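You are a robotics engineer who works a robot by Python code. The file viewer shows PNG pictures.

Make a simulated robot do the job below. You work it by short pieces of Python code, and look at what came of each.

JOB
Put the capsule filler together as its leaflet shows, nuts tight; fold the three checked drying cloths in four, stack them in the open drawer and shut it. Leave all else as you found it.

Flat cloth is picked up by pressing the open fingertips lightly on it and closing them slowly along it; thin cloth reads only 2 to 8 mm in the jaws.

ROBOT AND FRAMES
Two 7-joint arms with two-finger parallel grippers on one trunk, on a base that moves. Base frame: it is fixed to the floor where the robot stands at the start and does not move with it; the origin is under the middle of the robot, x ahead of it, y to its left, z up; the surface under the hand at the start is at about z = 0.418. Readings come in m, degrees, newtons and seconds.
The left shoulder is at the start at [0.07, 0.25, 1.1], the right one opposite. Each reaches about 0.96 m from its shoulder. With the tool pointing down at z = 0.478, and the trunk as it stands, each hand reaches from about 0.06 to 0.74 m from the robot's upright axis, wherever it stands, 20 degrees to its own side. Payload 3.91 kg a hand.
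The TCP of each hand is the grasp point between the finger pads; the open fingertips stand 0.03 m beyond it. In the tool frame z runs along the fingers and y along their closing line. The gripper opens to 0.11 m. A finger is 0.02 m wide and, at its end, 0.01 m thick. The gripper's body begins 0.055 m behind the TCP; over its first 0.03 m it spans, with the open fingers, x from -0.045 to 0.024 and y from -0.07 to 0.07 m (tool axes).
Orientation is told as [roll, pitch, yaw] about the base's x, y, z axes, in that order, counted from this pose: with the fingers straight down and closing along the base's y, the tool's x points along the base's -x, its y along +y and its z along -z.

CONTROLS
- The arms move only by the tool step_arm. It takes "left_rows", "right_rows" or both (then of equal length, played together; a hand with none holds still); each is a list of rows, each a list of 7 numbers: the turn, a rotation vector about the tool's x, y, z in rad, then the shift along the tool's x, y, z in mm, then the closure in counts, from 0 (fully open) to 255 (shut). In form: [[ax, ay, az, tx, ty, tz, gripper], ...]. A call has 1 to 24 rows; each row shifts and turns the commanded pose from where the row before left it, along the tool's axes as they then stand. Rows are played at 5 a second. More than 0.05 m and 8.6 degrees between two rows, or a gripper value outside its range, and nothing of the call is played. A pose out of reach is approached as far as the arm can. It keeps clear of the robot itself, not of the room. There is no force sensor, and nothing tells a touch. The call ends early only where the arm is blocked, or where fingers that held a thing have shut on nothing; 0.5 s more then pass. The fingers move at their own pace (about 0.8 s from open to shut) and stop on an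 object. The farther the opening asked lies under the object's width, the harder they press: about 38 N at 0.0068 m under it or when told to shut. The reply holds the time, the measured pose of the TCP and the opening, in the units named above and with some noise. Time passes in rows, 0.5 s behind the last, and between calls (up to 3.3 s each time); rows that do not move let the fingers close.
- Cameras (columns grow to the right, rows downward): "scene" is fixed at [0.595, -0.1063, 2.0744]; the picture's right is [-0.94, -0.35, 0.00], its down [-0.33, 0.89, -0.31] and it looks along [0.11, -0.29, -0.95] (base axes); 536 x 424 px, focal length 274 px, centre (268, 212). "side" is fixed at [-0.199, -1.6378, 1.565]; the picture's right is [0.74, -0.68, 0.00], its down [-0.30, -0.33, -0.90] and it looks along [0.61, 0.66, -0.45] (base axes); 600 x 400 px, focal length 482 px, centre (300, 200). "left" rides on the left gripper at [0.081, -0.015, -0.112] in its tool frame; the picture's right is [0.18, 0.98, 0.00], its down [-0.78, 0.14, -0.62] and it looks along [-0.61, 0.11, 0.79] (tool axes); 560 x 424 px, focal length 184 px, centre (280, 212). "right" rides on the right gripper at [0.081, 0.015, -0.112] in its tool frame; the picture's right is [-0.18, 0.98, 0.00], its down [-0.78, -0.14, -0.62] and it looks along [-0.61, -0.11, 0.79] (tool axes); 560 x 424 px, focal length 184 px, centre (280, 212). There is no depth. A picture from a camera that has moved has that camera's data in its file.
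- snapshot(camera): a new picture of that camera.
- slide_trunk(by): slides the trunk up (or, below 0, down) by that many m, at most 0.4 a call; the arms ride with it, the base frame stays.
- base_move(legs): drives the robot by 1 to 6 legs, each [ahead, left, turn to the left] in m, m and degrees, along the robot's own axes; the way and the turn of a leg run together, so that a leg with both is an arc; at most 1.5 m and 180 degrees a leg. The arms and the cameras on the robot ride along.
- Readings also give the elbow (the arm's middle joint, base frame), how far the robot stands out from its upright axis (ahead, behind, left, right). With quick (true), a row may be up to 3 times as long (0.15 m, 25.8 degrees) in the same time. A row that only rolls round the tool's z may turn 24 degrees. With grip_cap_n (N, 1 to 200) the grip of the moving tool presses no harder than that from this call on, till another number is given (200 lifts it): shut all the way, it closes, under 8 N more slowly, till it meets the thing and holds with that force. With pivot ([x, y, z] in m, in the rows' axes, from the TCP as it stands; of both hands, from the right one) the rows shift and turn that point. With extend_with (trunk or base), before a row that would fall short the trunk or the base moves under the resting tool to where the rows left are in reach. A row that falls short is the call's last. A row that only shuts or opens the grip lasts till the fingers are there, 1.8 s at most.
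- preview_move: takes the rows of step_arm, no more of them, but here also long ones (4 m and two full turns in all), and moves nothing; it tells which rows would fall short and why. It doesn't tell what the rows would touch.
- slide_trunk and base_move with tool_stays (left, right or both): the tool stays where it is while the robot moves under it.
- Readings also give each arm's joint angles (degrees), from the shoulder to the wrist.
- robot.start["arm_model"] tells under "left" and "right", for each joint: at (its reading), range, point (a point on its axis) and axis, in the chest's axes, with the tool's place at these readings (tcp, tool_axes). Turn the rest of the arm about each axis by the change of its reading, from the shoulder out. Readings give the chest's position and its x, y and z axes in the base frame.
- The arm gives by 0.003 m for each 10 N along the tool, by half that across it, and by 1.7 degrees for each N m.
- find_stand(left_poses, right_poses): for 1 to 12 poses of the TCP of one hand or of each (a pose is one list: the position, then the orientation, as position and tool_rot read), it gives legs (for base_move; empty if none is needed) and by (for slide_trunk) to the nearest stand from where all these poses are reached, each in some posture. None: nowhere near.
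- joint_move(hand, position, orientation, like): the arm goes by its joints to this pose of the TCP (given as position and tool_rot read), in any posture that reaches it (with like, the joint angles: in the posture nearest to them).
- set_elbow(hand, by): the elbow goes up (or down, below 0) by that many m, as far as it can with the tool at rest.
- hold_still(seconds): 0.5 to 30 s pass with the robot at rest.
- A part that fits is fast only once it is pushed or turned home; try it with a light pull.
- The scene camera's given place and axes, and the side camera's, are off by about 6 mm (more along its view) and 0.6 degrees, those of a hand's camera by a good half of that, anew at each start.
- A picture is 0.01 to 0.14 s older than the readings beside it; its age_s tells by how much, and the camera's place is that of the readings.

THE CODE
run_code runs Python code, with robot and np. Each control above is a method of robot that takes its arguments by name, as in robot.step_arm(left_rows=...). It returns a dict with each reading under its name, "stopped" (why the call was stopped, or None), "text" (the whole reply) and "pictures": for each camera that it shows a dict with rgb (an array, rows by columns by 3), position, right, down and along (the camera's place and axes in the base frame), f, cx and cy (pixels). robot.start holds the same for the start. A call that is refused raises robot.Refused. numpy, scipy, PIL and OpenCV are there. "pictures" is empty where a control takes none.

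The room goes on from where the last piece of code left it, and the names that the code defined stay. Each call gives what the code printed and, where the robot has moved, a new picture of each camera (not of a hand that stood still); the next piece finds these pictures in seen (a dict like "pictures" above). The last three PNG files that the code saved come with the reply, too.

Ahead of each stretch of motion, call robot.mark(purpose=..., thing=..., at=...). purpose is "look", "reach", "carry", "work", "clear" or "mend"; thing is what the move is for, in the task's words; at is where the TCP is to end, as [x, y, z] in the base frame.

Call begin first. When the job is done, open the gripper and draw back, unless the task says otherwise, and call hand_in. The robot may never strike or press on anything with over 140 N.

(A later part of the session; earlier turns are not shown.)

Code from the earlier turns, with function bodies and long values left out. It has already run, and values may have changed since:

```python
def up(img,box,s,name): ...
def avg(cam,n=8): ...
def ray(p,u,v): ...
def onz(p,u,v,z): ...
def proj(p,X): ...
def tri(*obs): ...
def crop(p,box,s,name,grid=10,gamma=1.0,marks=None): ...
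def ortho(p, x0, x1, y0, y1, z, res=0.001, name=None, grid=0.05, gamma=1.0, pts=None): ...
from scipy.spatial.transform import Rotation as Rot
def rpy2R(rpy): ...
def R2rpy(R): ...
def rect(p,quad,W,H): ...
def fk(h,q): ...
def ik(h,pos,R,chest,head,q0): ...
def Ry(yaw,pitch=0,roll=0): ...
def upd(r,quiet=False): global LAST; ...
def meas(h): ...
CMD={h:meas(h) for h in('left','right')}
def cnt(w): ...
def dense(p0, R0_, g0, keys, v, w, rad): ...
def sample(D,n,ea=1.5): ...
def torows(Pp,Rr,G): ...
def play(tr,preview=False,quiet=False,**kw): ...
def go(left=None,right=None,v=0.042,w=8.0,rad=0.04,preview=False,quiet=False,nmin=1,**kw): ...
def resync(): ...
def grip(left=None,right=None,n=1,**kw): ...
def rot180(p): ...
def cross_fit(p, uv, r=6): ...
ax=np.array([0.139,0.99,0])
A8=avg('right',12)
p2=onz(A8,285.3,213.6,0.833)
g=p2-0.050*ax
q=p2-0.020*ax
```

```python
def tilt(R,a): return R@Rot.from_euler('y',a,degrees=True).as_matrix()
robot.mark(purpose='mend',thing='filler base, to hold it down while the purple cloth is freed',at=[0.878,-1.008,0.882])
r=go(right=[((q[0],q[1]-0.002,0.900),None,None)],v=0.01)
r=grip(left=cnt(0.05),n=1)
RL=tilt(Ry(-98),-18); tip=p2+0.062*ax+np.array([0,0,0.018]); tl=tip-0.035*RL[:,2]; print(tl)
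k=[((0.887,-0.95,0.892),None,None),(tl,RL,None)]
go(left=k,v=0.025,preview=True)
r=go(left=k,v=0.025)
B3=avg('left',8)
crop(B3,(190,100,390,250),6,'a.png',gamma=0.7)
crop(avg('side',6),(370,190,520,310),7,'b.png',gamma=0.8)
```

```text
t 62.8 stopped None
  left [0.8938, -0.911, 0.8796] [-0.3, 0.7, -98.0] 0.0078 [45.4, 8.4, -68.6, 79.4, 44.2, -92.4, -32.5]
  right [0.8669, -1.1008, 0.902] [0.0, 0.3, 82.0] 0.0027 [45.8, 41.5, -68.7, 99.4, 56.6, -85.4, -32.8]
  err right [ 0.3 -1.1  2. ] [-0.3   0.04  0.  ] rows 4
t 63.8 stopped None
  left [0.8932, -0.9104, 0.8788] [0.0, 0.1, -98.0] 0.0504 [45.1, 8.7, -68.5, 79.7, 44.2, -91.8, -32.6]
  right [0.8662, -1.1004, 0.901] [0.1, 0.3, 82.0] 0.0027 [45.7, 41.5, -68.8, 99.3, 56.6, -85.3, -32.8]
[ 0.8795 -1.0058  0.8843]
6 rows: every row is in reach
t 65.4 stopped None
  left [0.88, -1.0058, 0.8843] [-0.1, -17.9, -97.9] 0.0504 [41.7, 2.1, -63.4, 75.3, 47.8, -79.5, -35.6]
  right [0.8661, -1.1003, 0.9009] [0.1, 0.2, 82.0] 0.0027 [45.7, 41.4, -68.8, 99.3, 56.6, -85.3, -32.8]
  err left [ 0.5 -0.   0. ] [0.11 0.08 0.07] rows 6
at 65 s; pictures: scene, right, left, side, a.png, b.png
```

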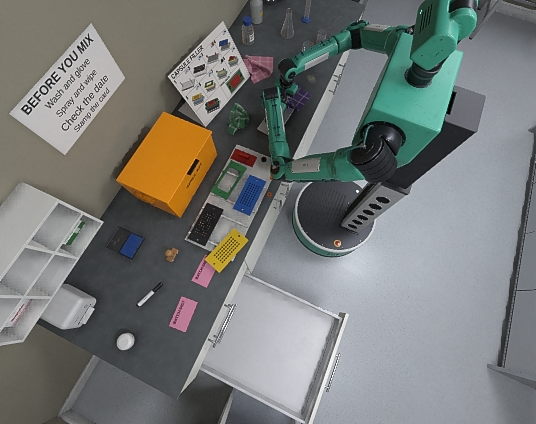

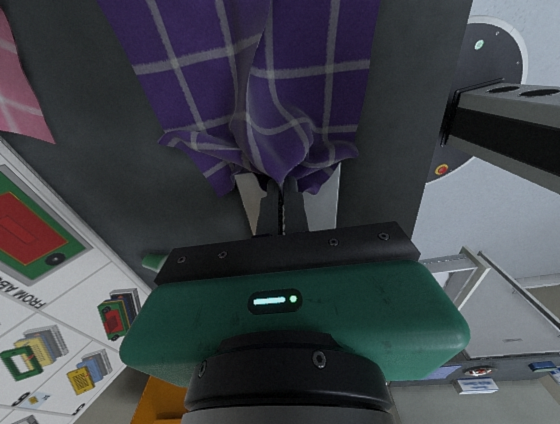

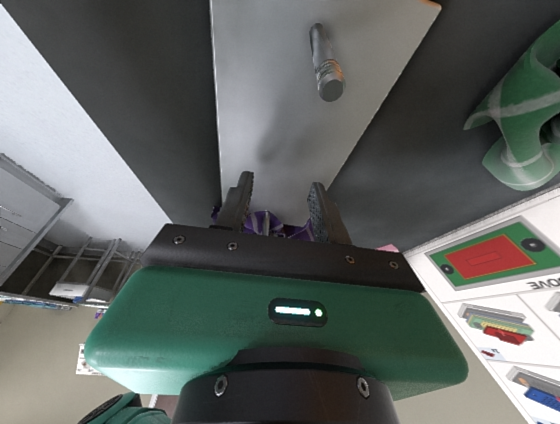

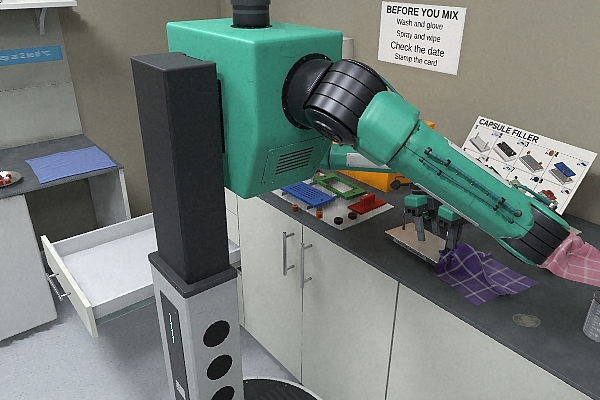

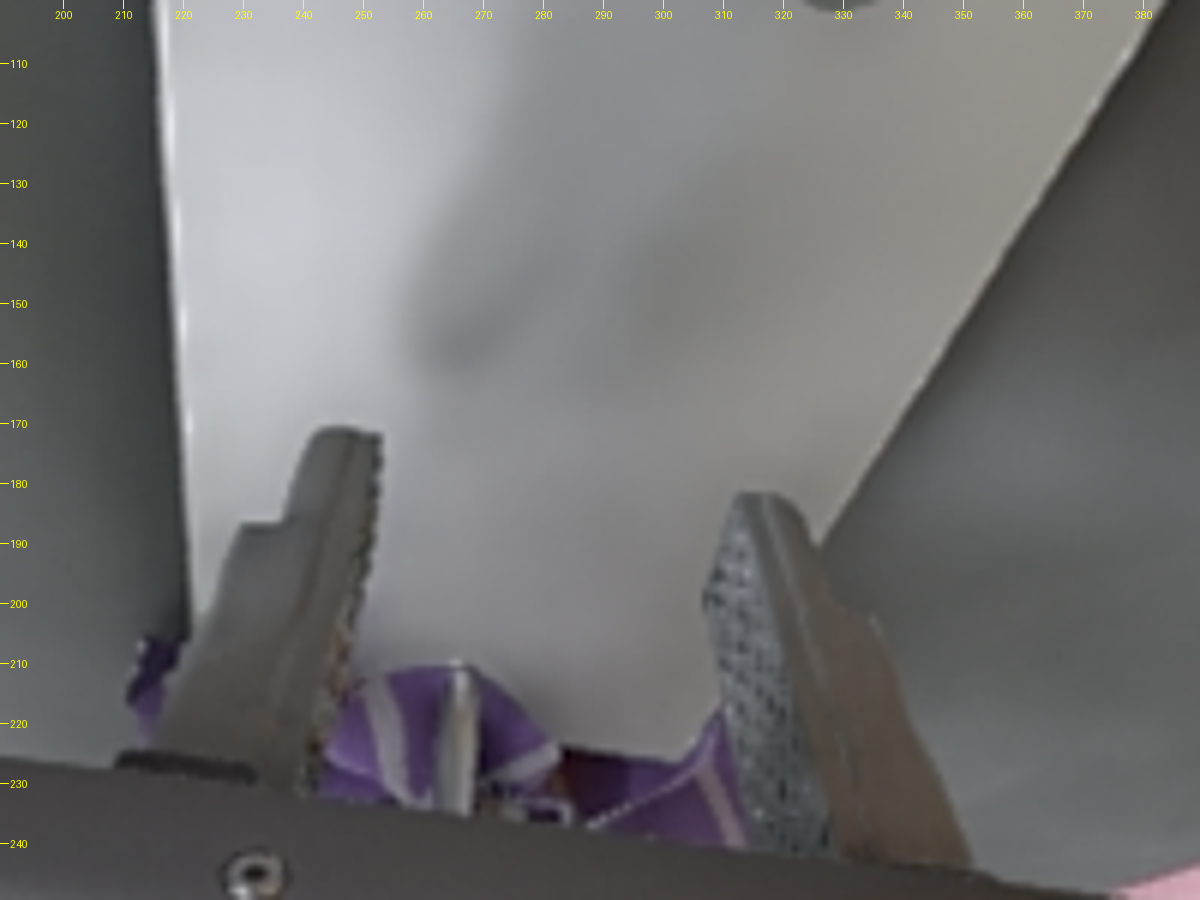

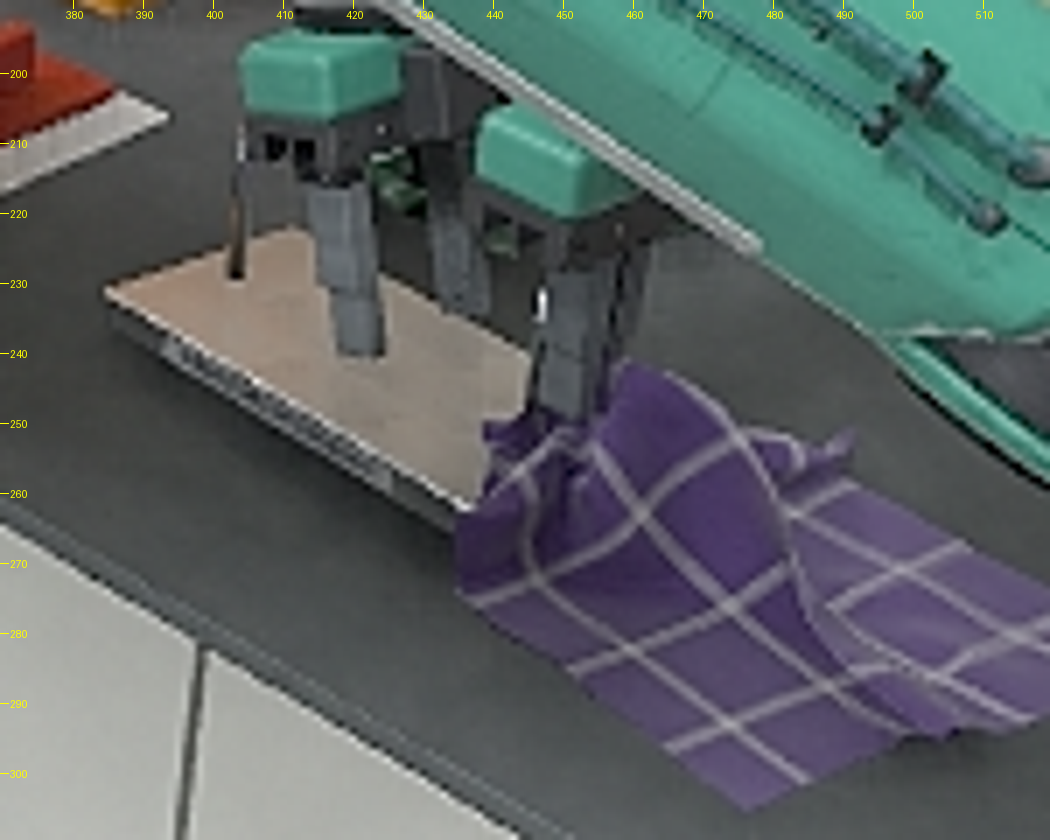

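```python
p2=onz(B3,266,211,0.833)-0.003*ax; p1=onz(B3,316,30,0.833); print(p1,p2,np.linalg.norm(p1-p2))
crop(B3,(290,10,360,110),10,'c.png',gamma=0.8)
ax2=(p1-p2)/np.linalg.norm(p1-p2)
tip=p2+0.055*ax2; tip[2]=0.836; tl=tip-0.035*RL[:,2]
robot.mark(purpose='work',thing='purple drying cloth, lifted off the post while the base is held down',at=list(map(float,CMD['right'][0]+[0,0,0.03])))
r=go(left=[(tl+[0,0,0.004],None,None),(tl-[0,0,0.006],None,None,0.005)],v=0.012,rad=0.004)
```

```text
[ 0.8933 -0.9183  0.833 ] [ 0.8611 -1.0919  0.833 ] 0.17660602291636107
t 66.8 stopped None
  left [0.8732, -1.0273, 0.8674] [-0.2, -17.8, -98.0] 0.0504 [41.2, -0.9, -64.4, 71.1, 46.6, -77.4, -35.9]
  right [0.8652, -1.101, 0.898] [0.2, 0.5, 82.0] 0.0027 [45.6, 41.4, -69.0, 99.1, 56.4, -85.2, -32.8]
  err left [ 0.6 -0.2  4.1] [ 0.22  0.16 -0.06] rows 6
at 67 s; pictures: scene, left, side, c.png
```

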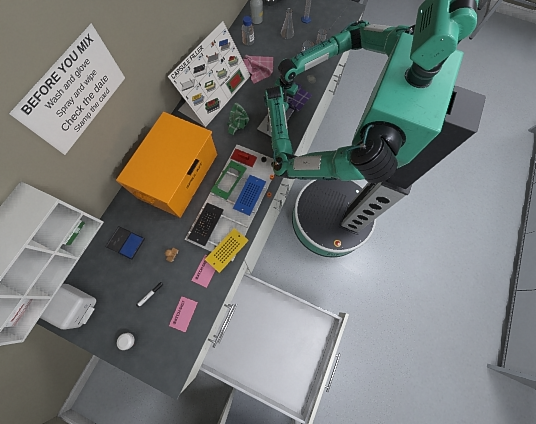

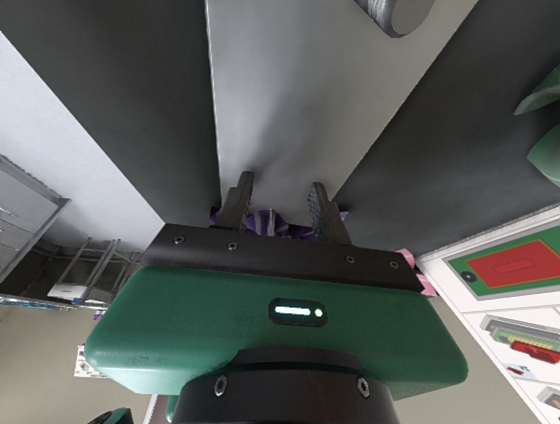

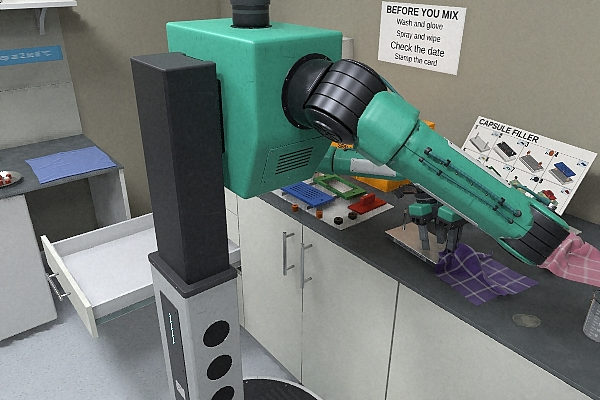

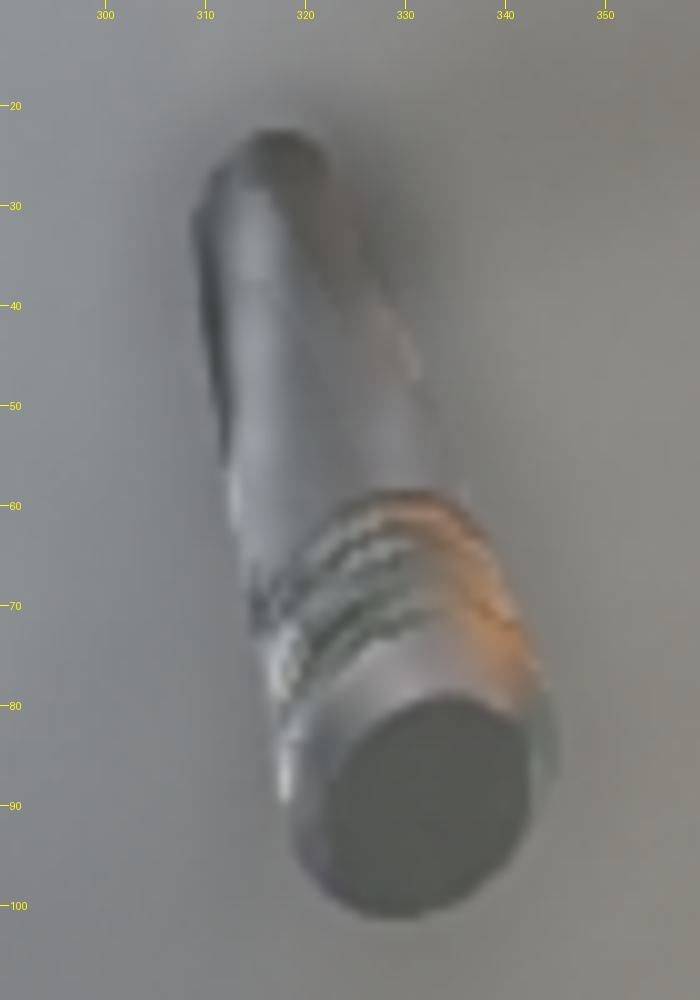

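```python
def dev(h): return (meas(h)[0]-CMD[h][0])*1000
for i in range(4):
    r=go(right=[(CMD['right'][0]+[0,0,0.004],None,None)],left=[(CMD['left'][0]-[0,0,0.003 if i<3 else 0.001],None,None)],v=0.004,quiet=True)
    print(i,dev('left').round(1),dev('right').round(1),r['left_position'][2],r['right_position'][2],r['left_tool_rot'],r['right_tool_rot'],r['right_gripper_width'],r['stopped'])
    if dev('right')[2]>-1.5 or r['stopped']: break
crop(avg('left',6),(220,170,340,250),9,'a.png',gamma=0.7)
crop(avg('side',6),(370,190,520,310),7,'b.png',gamma=0.8)
```

```text
0 [ 0.7 -0.2  6.8] [-1.7 -1.1 -2.2] 0.8671 0.9018 [-0.2, -18.0, -98.0] [0.2, 0.5, 82.0] 0.0027 None
1 [ 0.7 -0.2  9.8] [-1.8 -0.9 -2.2] 0.8671 0.9058 [-0.2, -18.0, -98.0] [0.1, 0.4, 82.0] 0.0027 None
2 [ 0.7 -0.1 12.8] [-2.2 -0.  -1.2] 0.8671 0.9108 [-0.2, -18.1, -98.0] [0.1, 0.2, 82.1] 0.0027 None
at 70 s; pictures: scene, right, side, a.png, b.png
```

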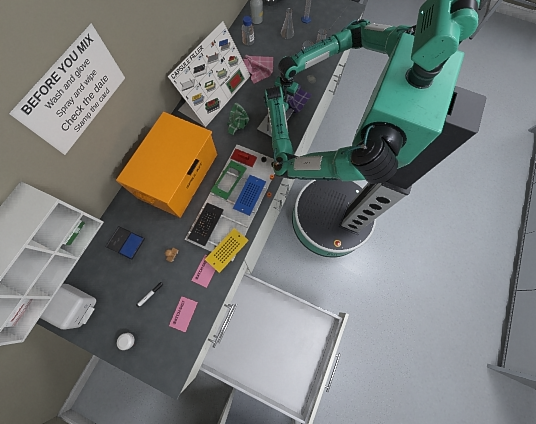

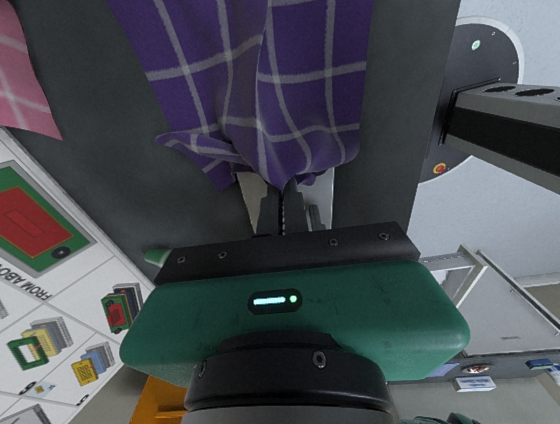

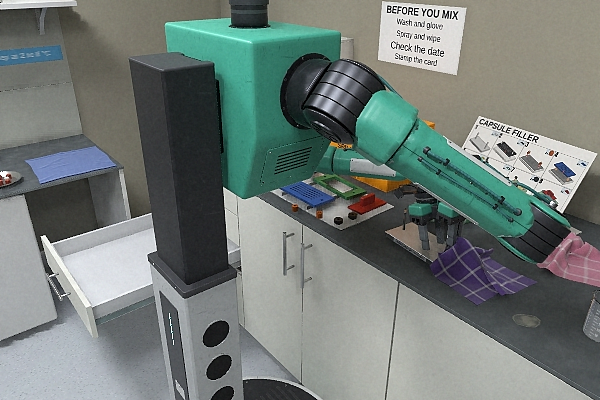

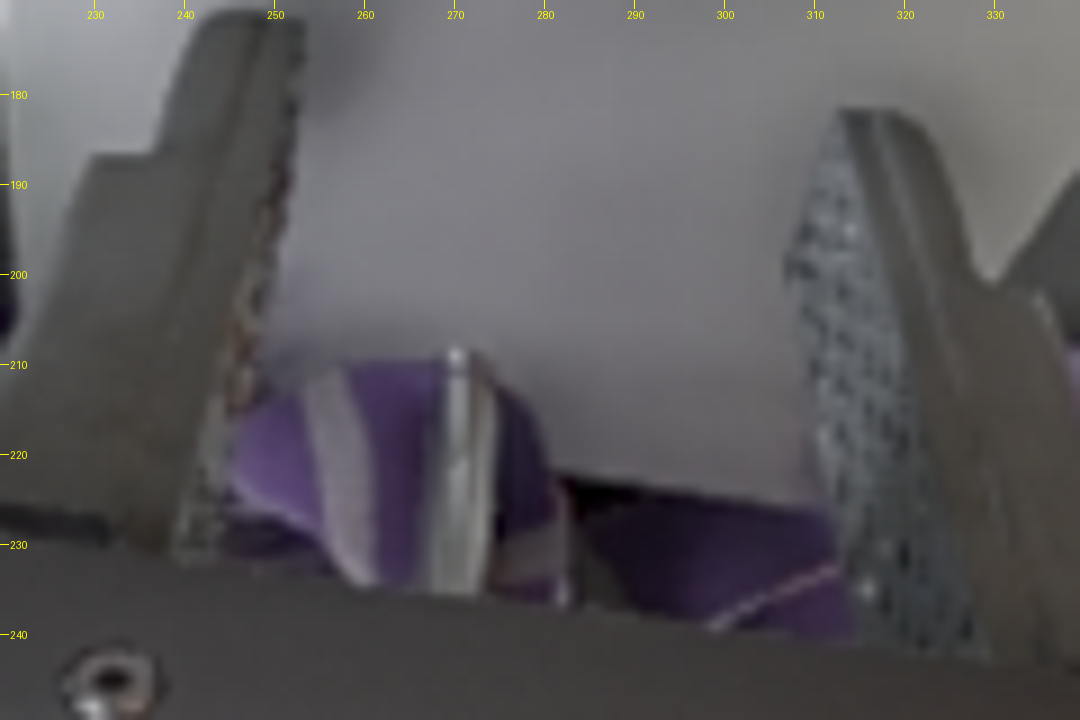

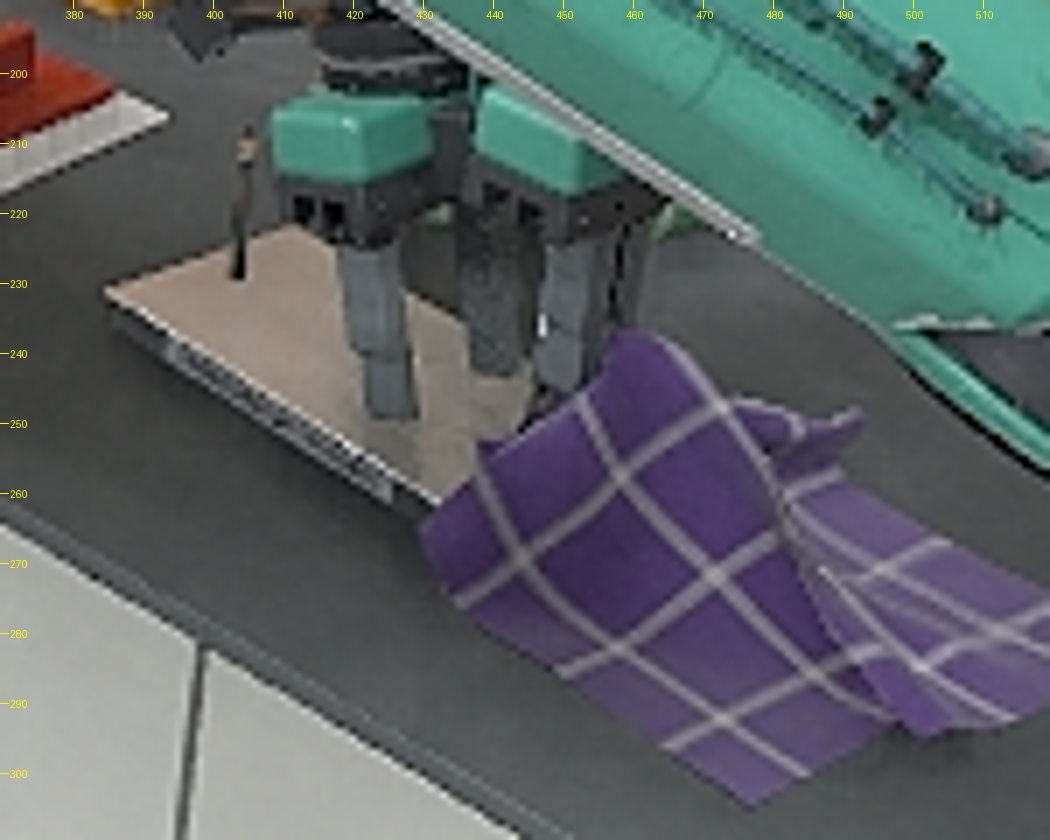

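```python
for i in range(6):
    r=go(right=[(CMD['right'][0]+[-0.0006,0,0.005],None,None)],v=0.005,quiet=True)
    print(i,dev('left').round(1),dev('right').round(1),r['left_position'][2],r['right_position'][2],r['left_tool_rot'],r['right_tool_rot'],r['right_gripper_width'],r['stopped'])
    if dev('right')[2]<-10 or r['stopped']: break
crop(avg('left',6),(220,170,340,250),9,'a.png',gamma=0.7)
crop(avg('side',6),(370,190,520,310),7,'b.png',gamma=0.8)
```

```text
0 [ 0.7 -0.2 12.8] [-1.7  0.3 -1.1] 0.8671 0.9159 [-0.2, -18.0, -98.0] [0.1, 0.2, 82.1] 0.0027 None
1 [ 0.7 -0.2 12.8] [-1.2 -0.  -1.3] 0.8671 0.9207 [-0.2, -18.0, -98.0] [0.1, 0.1, 82.0] 0.0024 None
2 [ 0.7 -0.2 12.8] [-1.3  0.4 -1.4] 0.8671 0.9256 [-0.2, -18.0, -98.0] [0.0, 0.2, 82.1] 0.0024 None
3 [ 0.7 -0.2 12.8] [-1.2  0.7 -1.2] 0.8671 0.9308 [-0.2, -18.0, -98.0] [0.0, 0.0, 82.1] 0.0027 None
4 [ 0.7 -0.2 12.8] [-0.8  0.8  0.1] 0.8671 0.9371 [-0.2, -18.0, -98.0] [0.0, -0.1, 82.1] 0.0027 None
5 [ 0.7 -0.1 12.8] [-0.3  2.   0.2] 0.8671 0.9422 [-0.2, -18.1, -98.0] [0.0, -0.2, 82.1] 0.0024 None
at 76 s; pictures: scene, right, side, a.png, b.png
```

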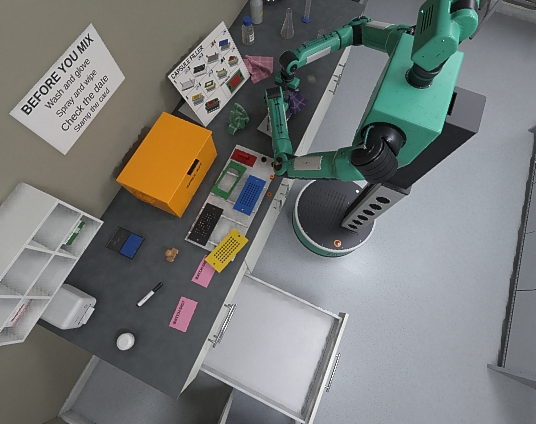

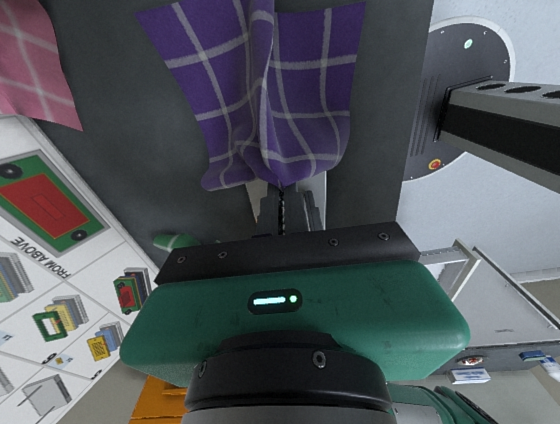

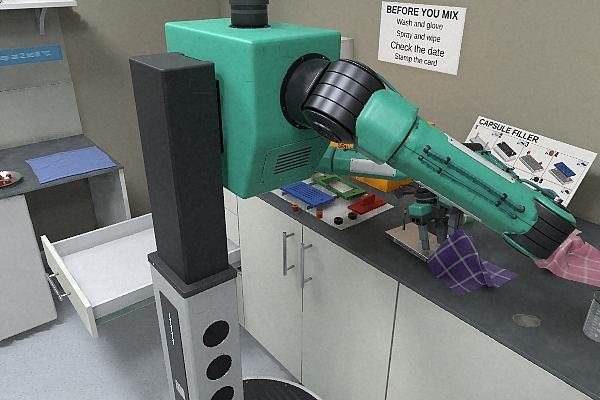

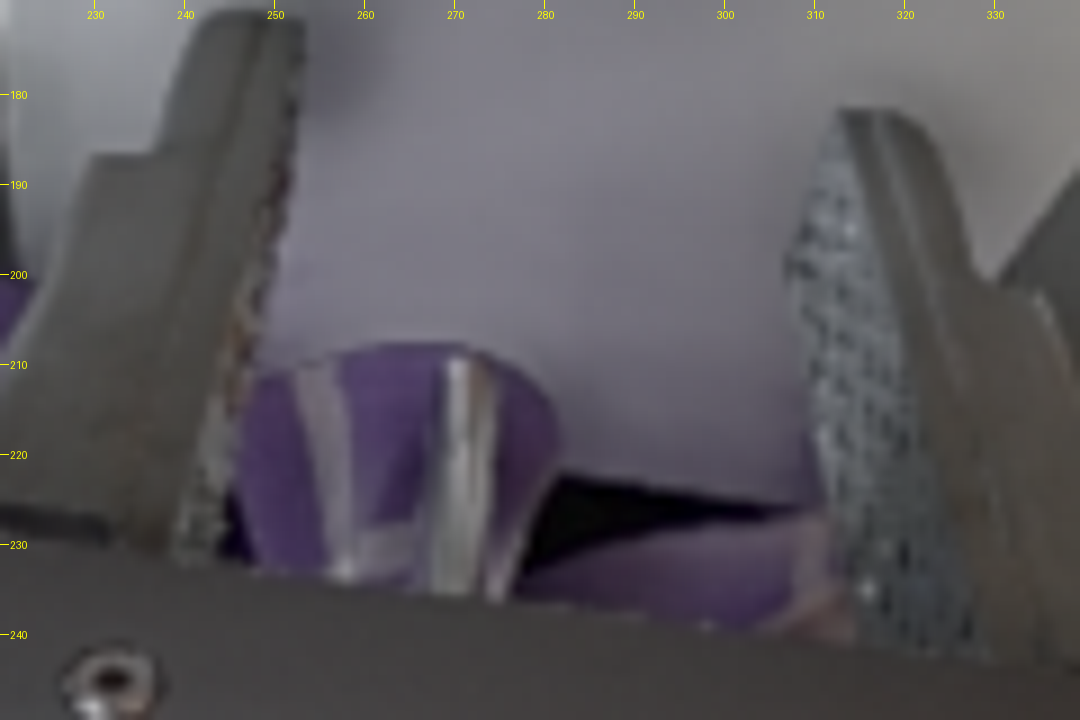

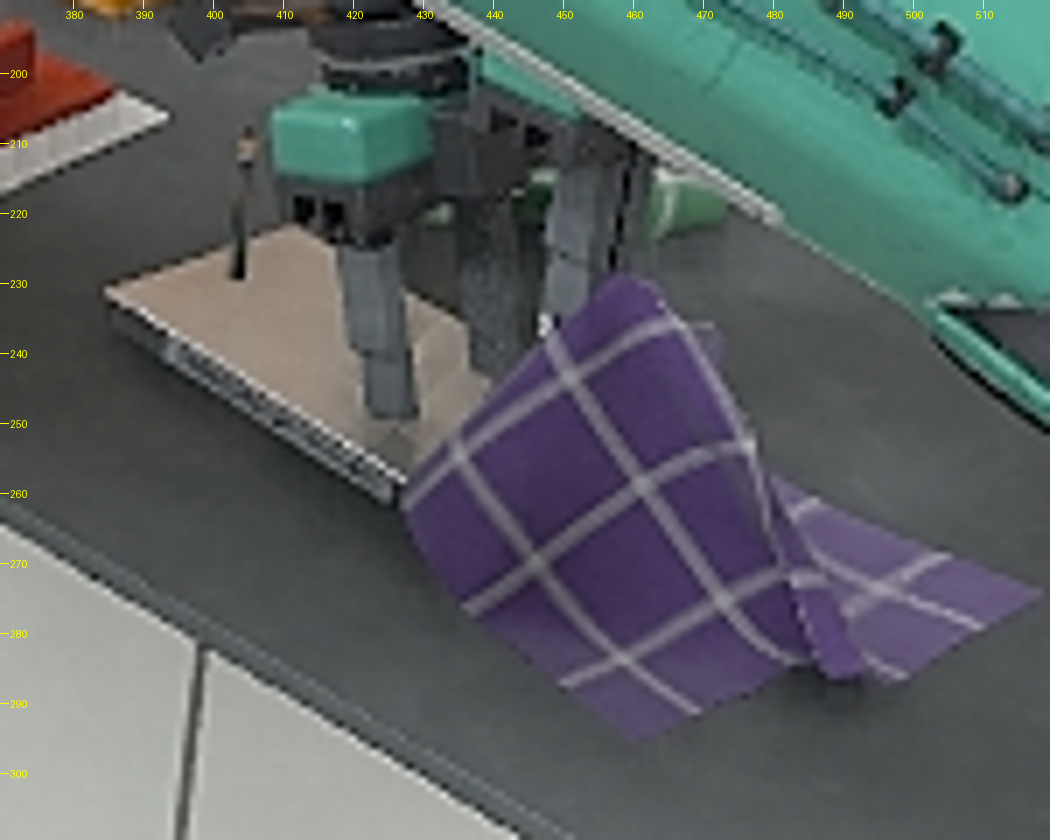

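```python
for i in range(8):
    r=go(right=[(CMD['right'][0]+[0,0.002 if i<5 else 0,0.005],None,None)],v=0.006,quiet=True)
    print(i,dev('left').round(1),dev('right').round(1),r['left_position'][2],r['right_position'][2],r['left_tool_rot'],r['right_tool_rot'],r['right_gripper_width'],r['stopped'])
    if dev('right')[2]<-9 or r['stopped']: break
crop(avg('left',6),(220,170,340,250),9,'a.png',gamma=0.7)
crop(avg('side',6),(370,190,520,310),7,'b.png',gamma=0.8)
```

```text
0 [ 0.7 -0.2 12.8] [-0.3  0.8  0.9] 0.8671 0.9479 [-0.2, -18.1, -98.0] [0.0, -0.2, 82.0] 0.0024 None
1 [ 0.7 -0.2 12.8] [-0.6  0.5  0.5] 0.8671 0.9525 [-0.2, -18.1, -98.0] [0.0, -0.2, 82.0] 0.0024 None
2 [ 0.7 -0.2 12.8] [-0.3 -0.3  0.8] 0.8671 0.9578 [-0.2, -18.1, -98.0] [0.0, -0.2, 82.0] 0.0024 None
3 [ 0.7 -0.2 12.8] [-0.6  0.8  1.7] 0.8671 0.9637 [-0.2, -18.1, -98.0] [0.0, -0.2, 82.1] 0.0021 None
4 [ 0.7 -0.2 12.8] [-1.   0.2  1.6] 0.8671 0.9686 [-0.2, -18.1, -98.0] [0.0, -0.1, 82.1] 0.0018 None
STOPPED time_s: 82.6
left_position: [0.875, -1.0284, 0.8673]
left_tool_rot: [-0.2, -18.0, -97.9]
left_gripper_width: 0.0504
left_joint angles: [41.3, -1.1, -64.3, 70.7, 46.6, -77.3, -36.0]
left_elbow: [0.701, -0.644, 1.0539]
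right_position: [0.8631, -1.0904, 0.9719]
right_tool_rot: [0.1, -0.1, 82.0]
right_gripper_width: 0.0006
right_joint angles: [49.8, 42.6, -65.9, 106.0, 61.1, -92.7, -29.4]
right_elbow: [0.6199, -1.372, 1.1559]
right joints allow a turn about the tool's z of: [150.0, -150.0]
trunk travel left (down, up): [-0.784, 0.156]
robot x, y, heading: [0.3459, -0.8466, -3.9]
stands out: [0.6, 0.29, 0.31, 0.59]
chest position: [0.3507, -0.8471, 1.348]
chest axes: [[0.9977, -0.0683, -0.0041], [0.0683, 0.9977, 0.0014], [0.004, -0.0016, 1.0]]
stopped in row 3 (right hand): the held thing left the tool; the commanded pose is now the measured one
5 [ 2.4 -1.3 13. ] [0. 0. 0.] 0.8673 0.9719 [-0.2, -18.0, -97.9] [0.1, -0.1, 82.0] 0.0006 stopped in row 3 (right hand): the held thing left the tool; the commanded pose is now the measured one
at 83 s; pictures: scene, right, side, a.png, b.png
```

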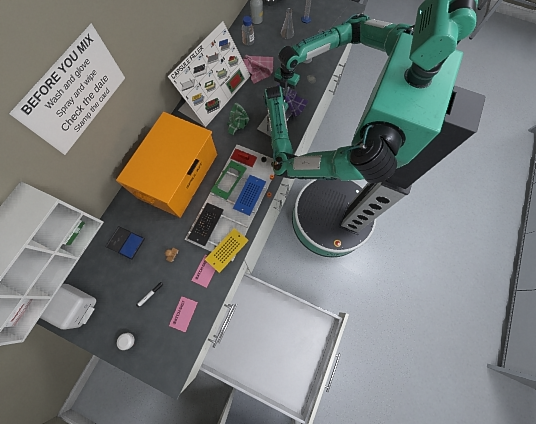

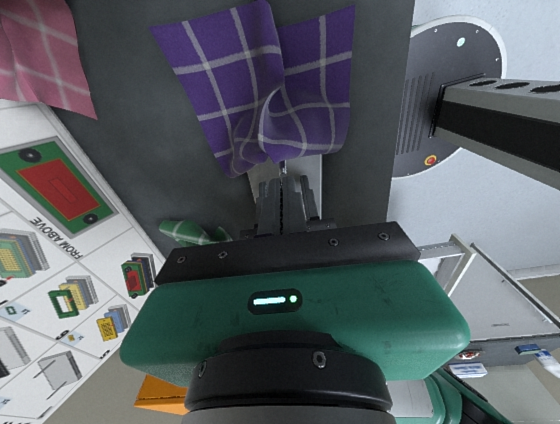

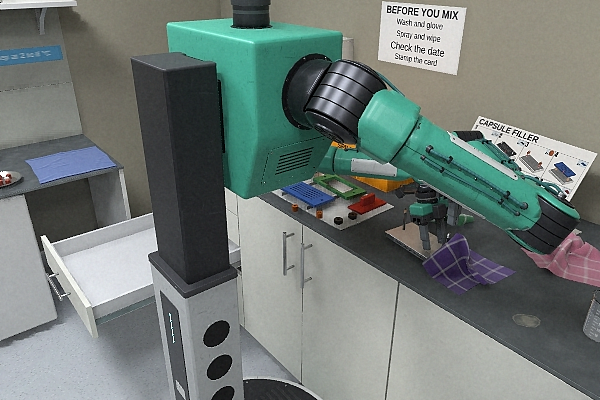

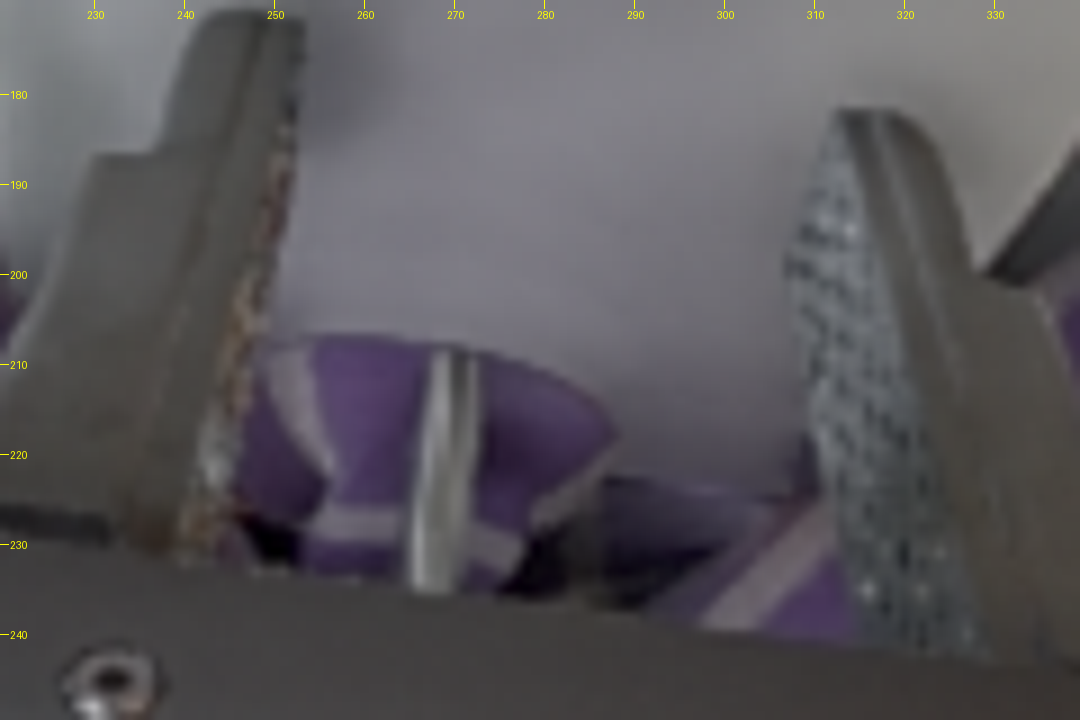

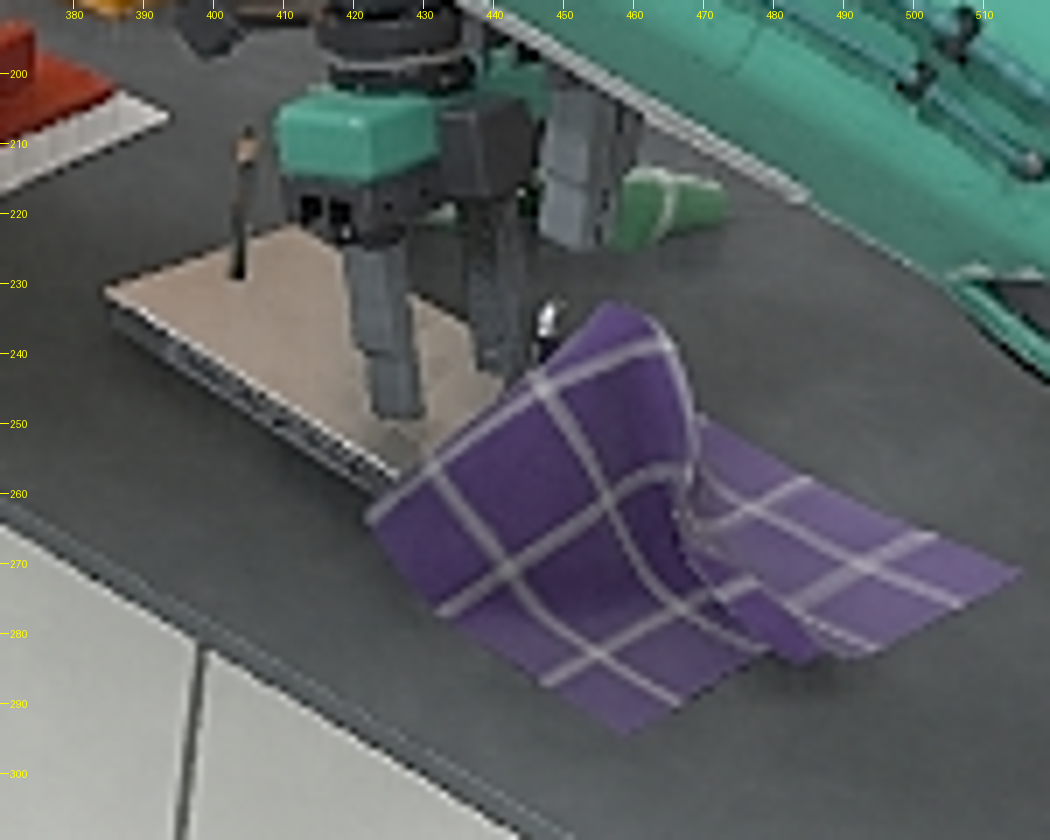

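```python
A9=avg('right',10); D9=avg('side',8); S9=avg('scene',8)
crop(A9,(140,0,380,240),5,'a.png',gamma=0.6)
crop(S9,(250,70,320,140),14,'b.png',gamma=0.7)
print(tri((A9,281,90),(D9,457,233)), tri((A9,283,170),(D9,448,233)))
print(robot.hold_still(seconds=0.5)['text'])
```

```text
(array([ 0.8318, -1.1408,  0.9353]), [0.0192, 0.0192]) (array([ 0.8596, -1.0838,  0.9025]), [0.0038, 0.0038])
time_s: 83.2
left_position: [0.8746, -1.0283, 0.8673]
left_tool_rot: [-0.2, -18.1, -98.0]
left_gripper_width: 0.0501
left_joint angles: [41.3, -1.1, -64.3, 70.6, 46.7, -77.1, -36.2]
left_elbow: [0.6999, -0.6439, 1.054]
right_position: [0.8624, -1.09, 0.9722]
right_tool_rot: [0.1, -0.1, 82.0]
right_gripper_width: 0.0006
right_joint angles: [49.8, 42.6, -65.9, 106.1, 61.1, -92.7, -29.4]
right_elbow: [0.62, -1.3718, 1.1569]
trunk travel left (down, up): [-0.784, 0.156]
robot x, y, heading: [0.3459, -0.8465, -3.9]
stands out: [0.6, 0.29, 0.32, 0.59]
chest position: [0.3503, -0.8468, 1.3484]
chest axes: [[0.9977, -0.0682, -0.0037], [0.0682, 0.9977, 0.0012], [0.0036, -0.0015, 1.0]]
at 83 s; pictures: scene, side, a.png, b.png
```

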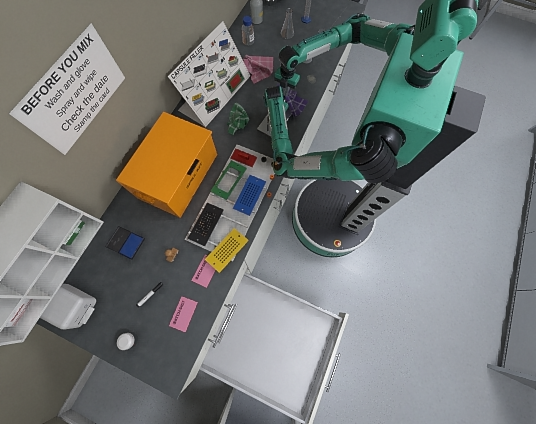

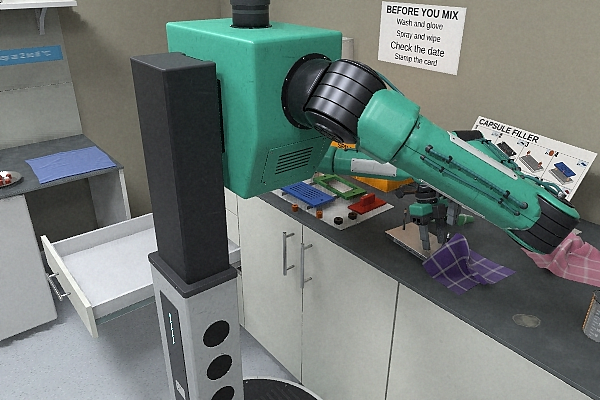

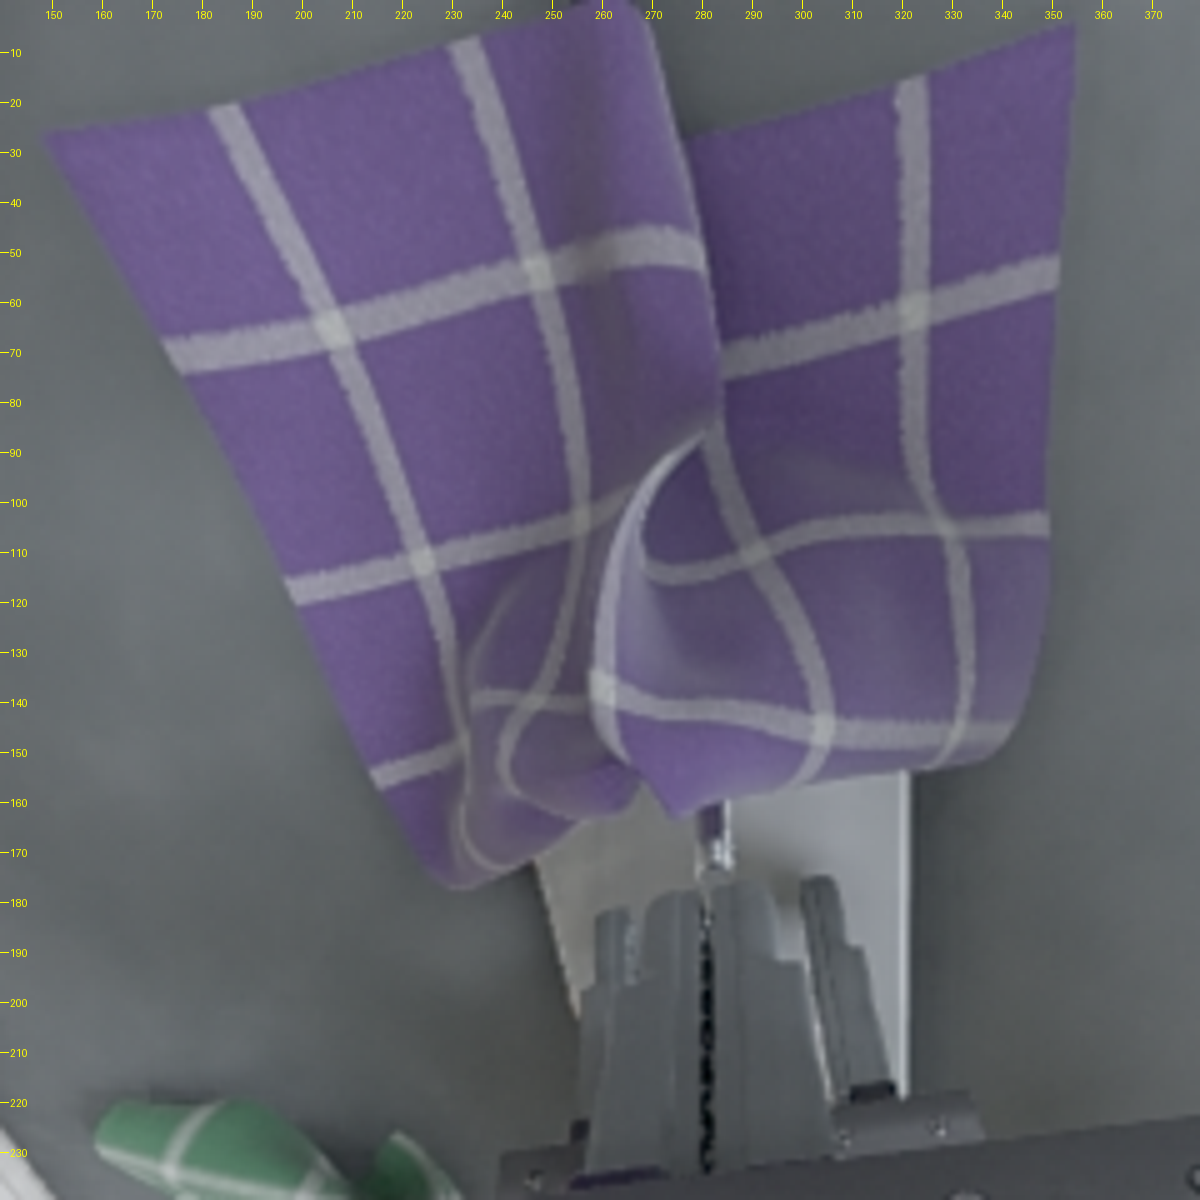

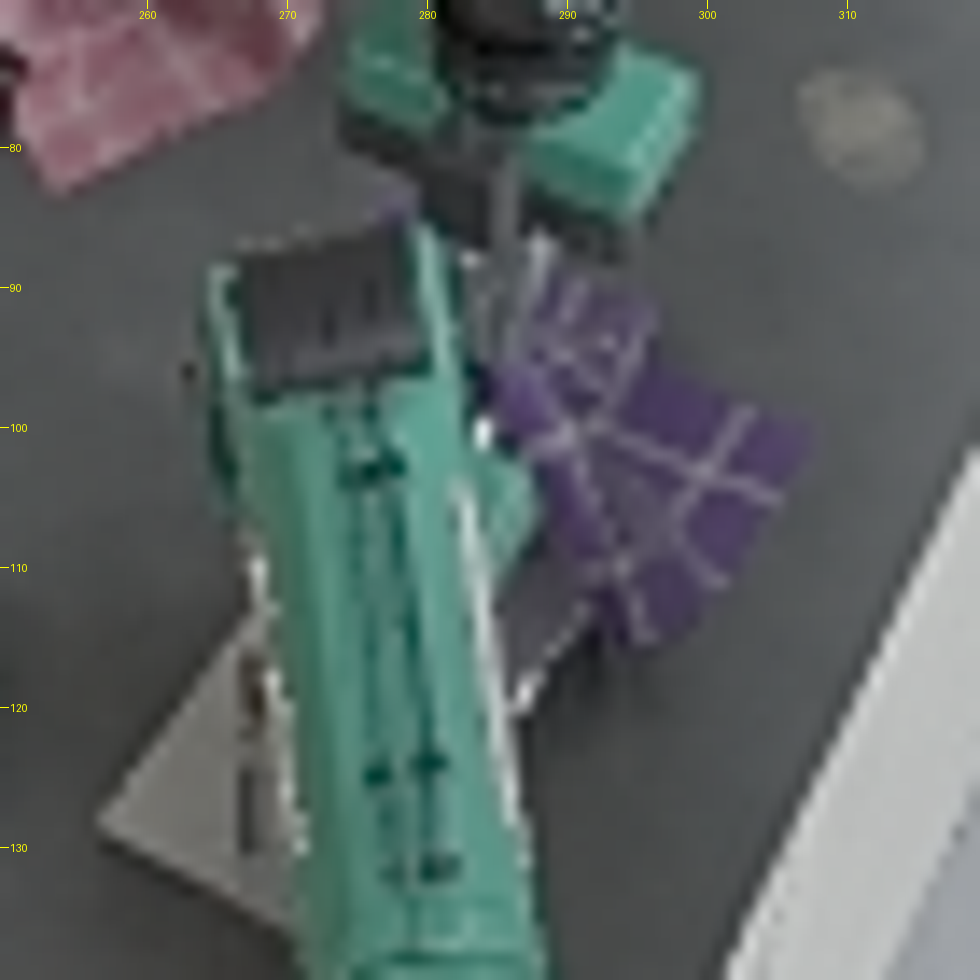

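```python
p2=np.array([0.8596,-1.0838,0.833]); ax=np.array([0.17,0.985,0])
RR=tilt(Ry(80),-12); tip=p2-0.019*ax+[0,0,0.014]; tr_=tip-0.035*RR[:,2]; print(tr_)
robot.mark(purpose='mend',thing='purple drying cloth caught on the post',at=list(map(float,tr_)))
k=[(tr_+[0,-0.004,0.07],RR,cnt(0.07)),(tr_,None,None)]
go(right=k,v=0.02,preview=True)
r=go(right=k,v=0.02,rad=0.01)
r=grip(right=255,n=2)
crop(avg('right',6),(150,60,400,250),5,'a.png',gamma=0.7)
crop(avg('side',6),(370,190,520,310),7,'b.png',gamma=0.8)
crop(avg('left',6),(220,170,340,250),9,'c.png',gamma=0.7)
```

```text
[ 0.8551 -1.1097  0.8812]
7 rows: every row is in reach
t 85.6 stopped None
  left [0.874, -1.0282, 0.8672] [-0.2, -18.1, -98.0] 0.0501 [41.3, -1.1, -64.3, 70.6, 46.7, -77.1, -36.2]
  right [0.8541, -1.1079, 0.8826] [-0.1, -12.1, 80.1] 0.0699 [38.8, 46.0, -63.3, 99.9, 62.0, -73.1, -37.8]
  err right [-1.   1.8  1.4] [ 0.08 -0.11  0.08] rows 7
t 87.7 stopped None
  left [0.874, -1.0282, 0.8672] [-0.2, -18.0, -98.0] 0.0501 [41.3, -1.1, -64.3, 70.6, 46.7, -77.1, -36.3]
  right [0.854, -1.1092, 0.883] [0.0, -12.1, 79.9] 0.0078 [38.7, 46.1, -63.2, 99.8, 62.1, -73.1, -37.8]
at 88 s; pictures: scene, right, side, a.png, b.png, c.png
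```

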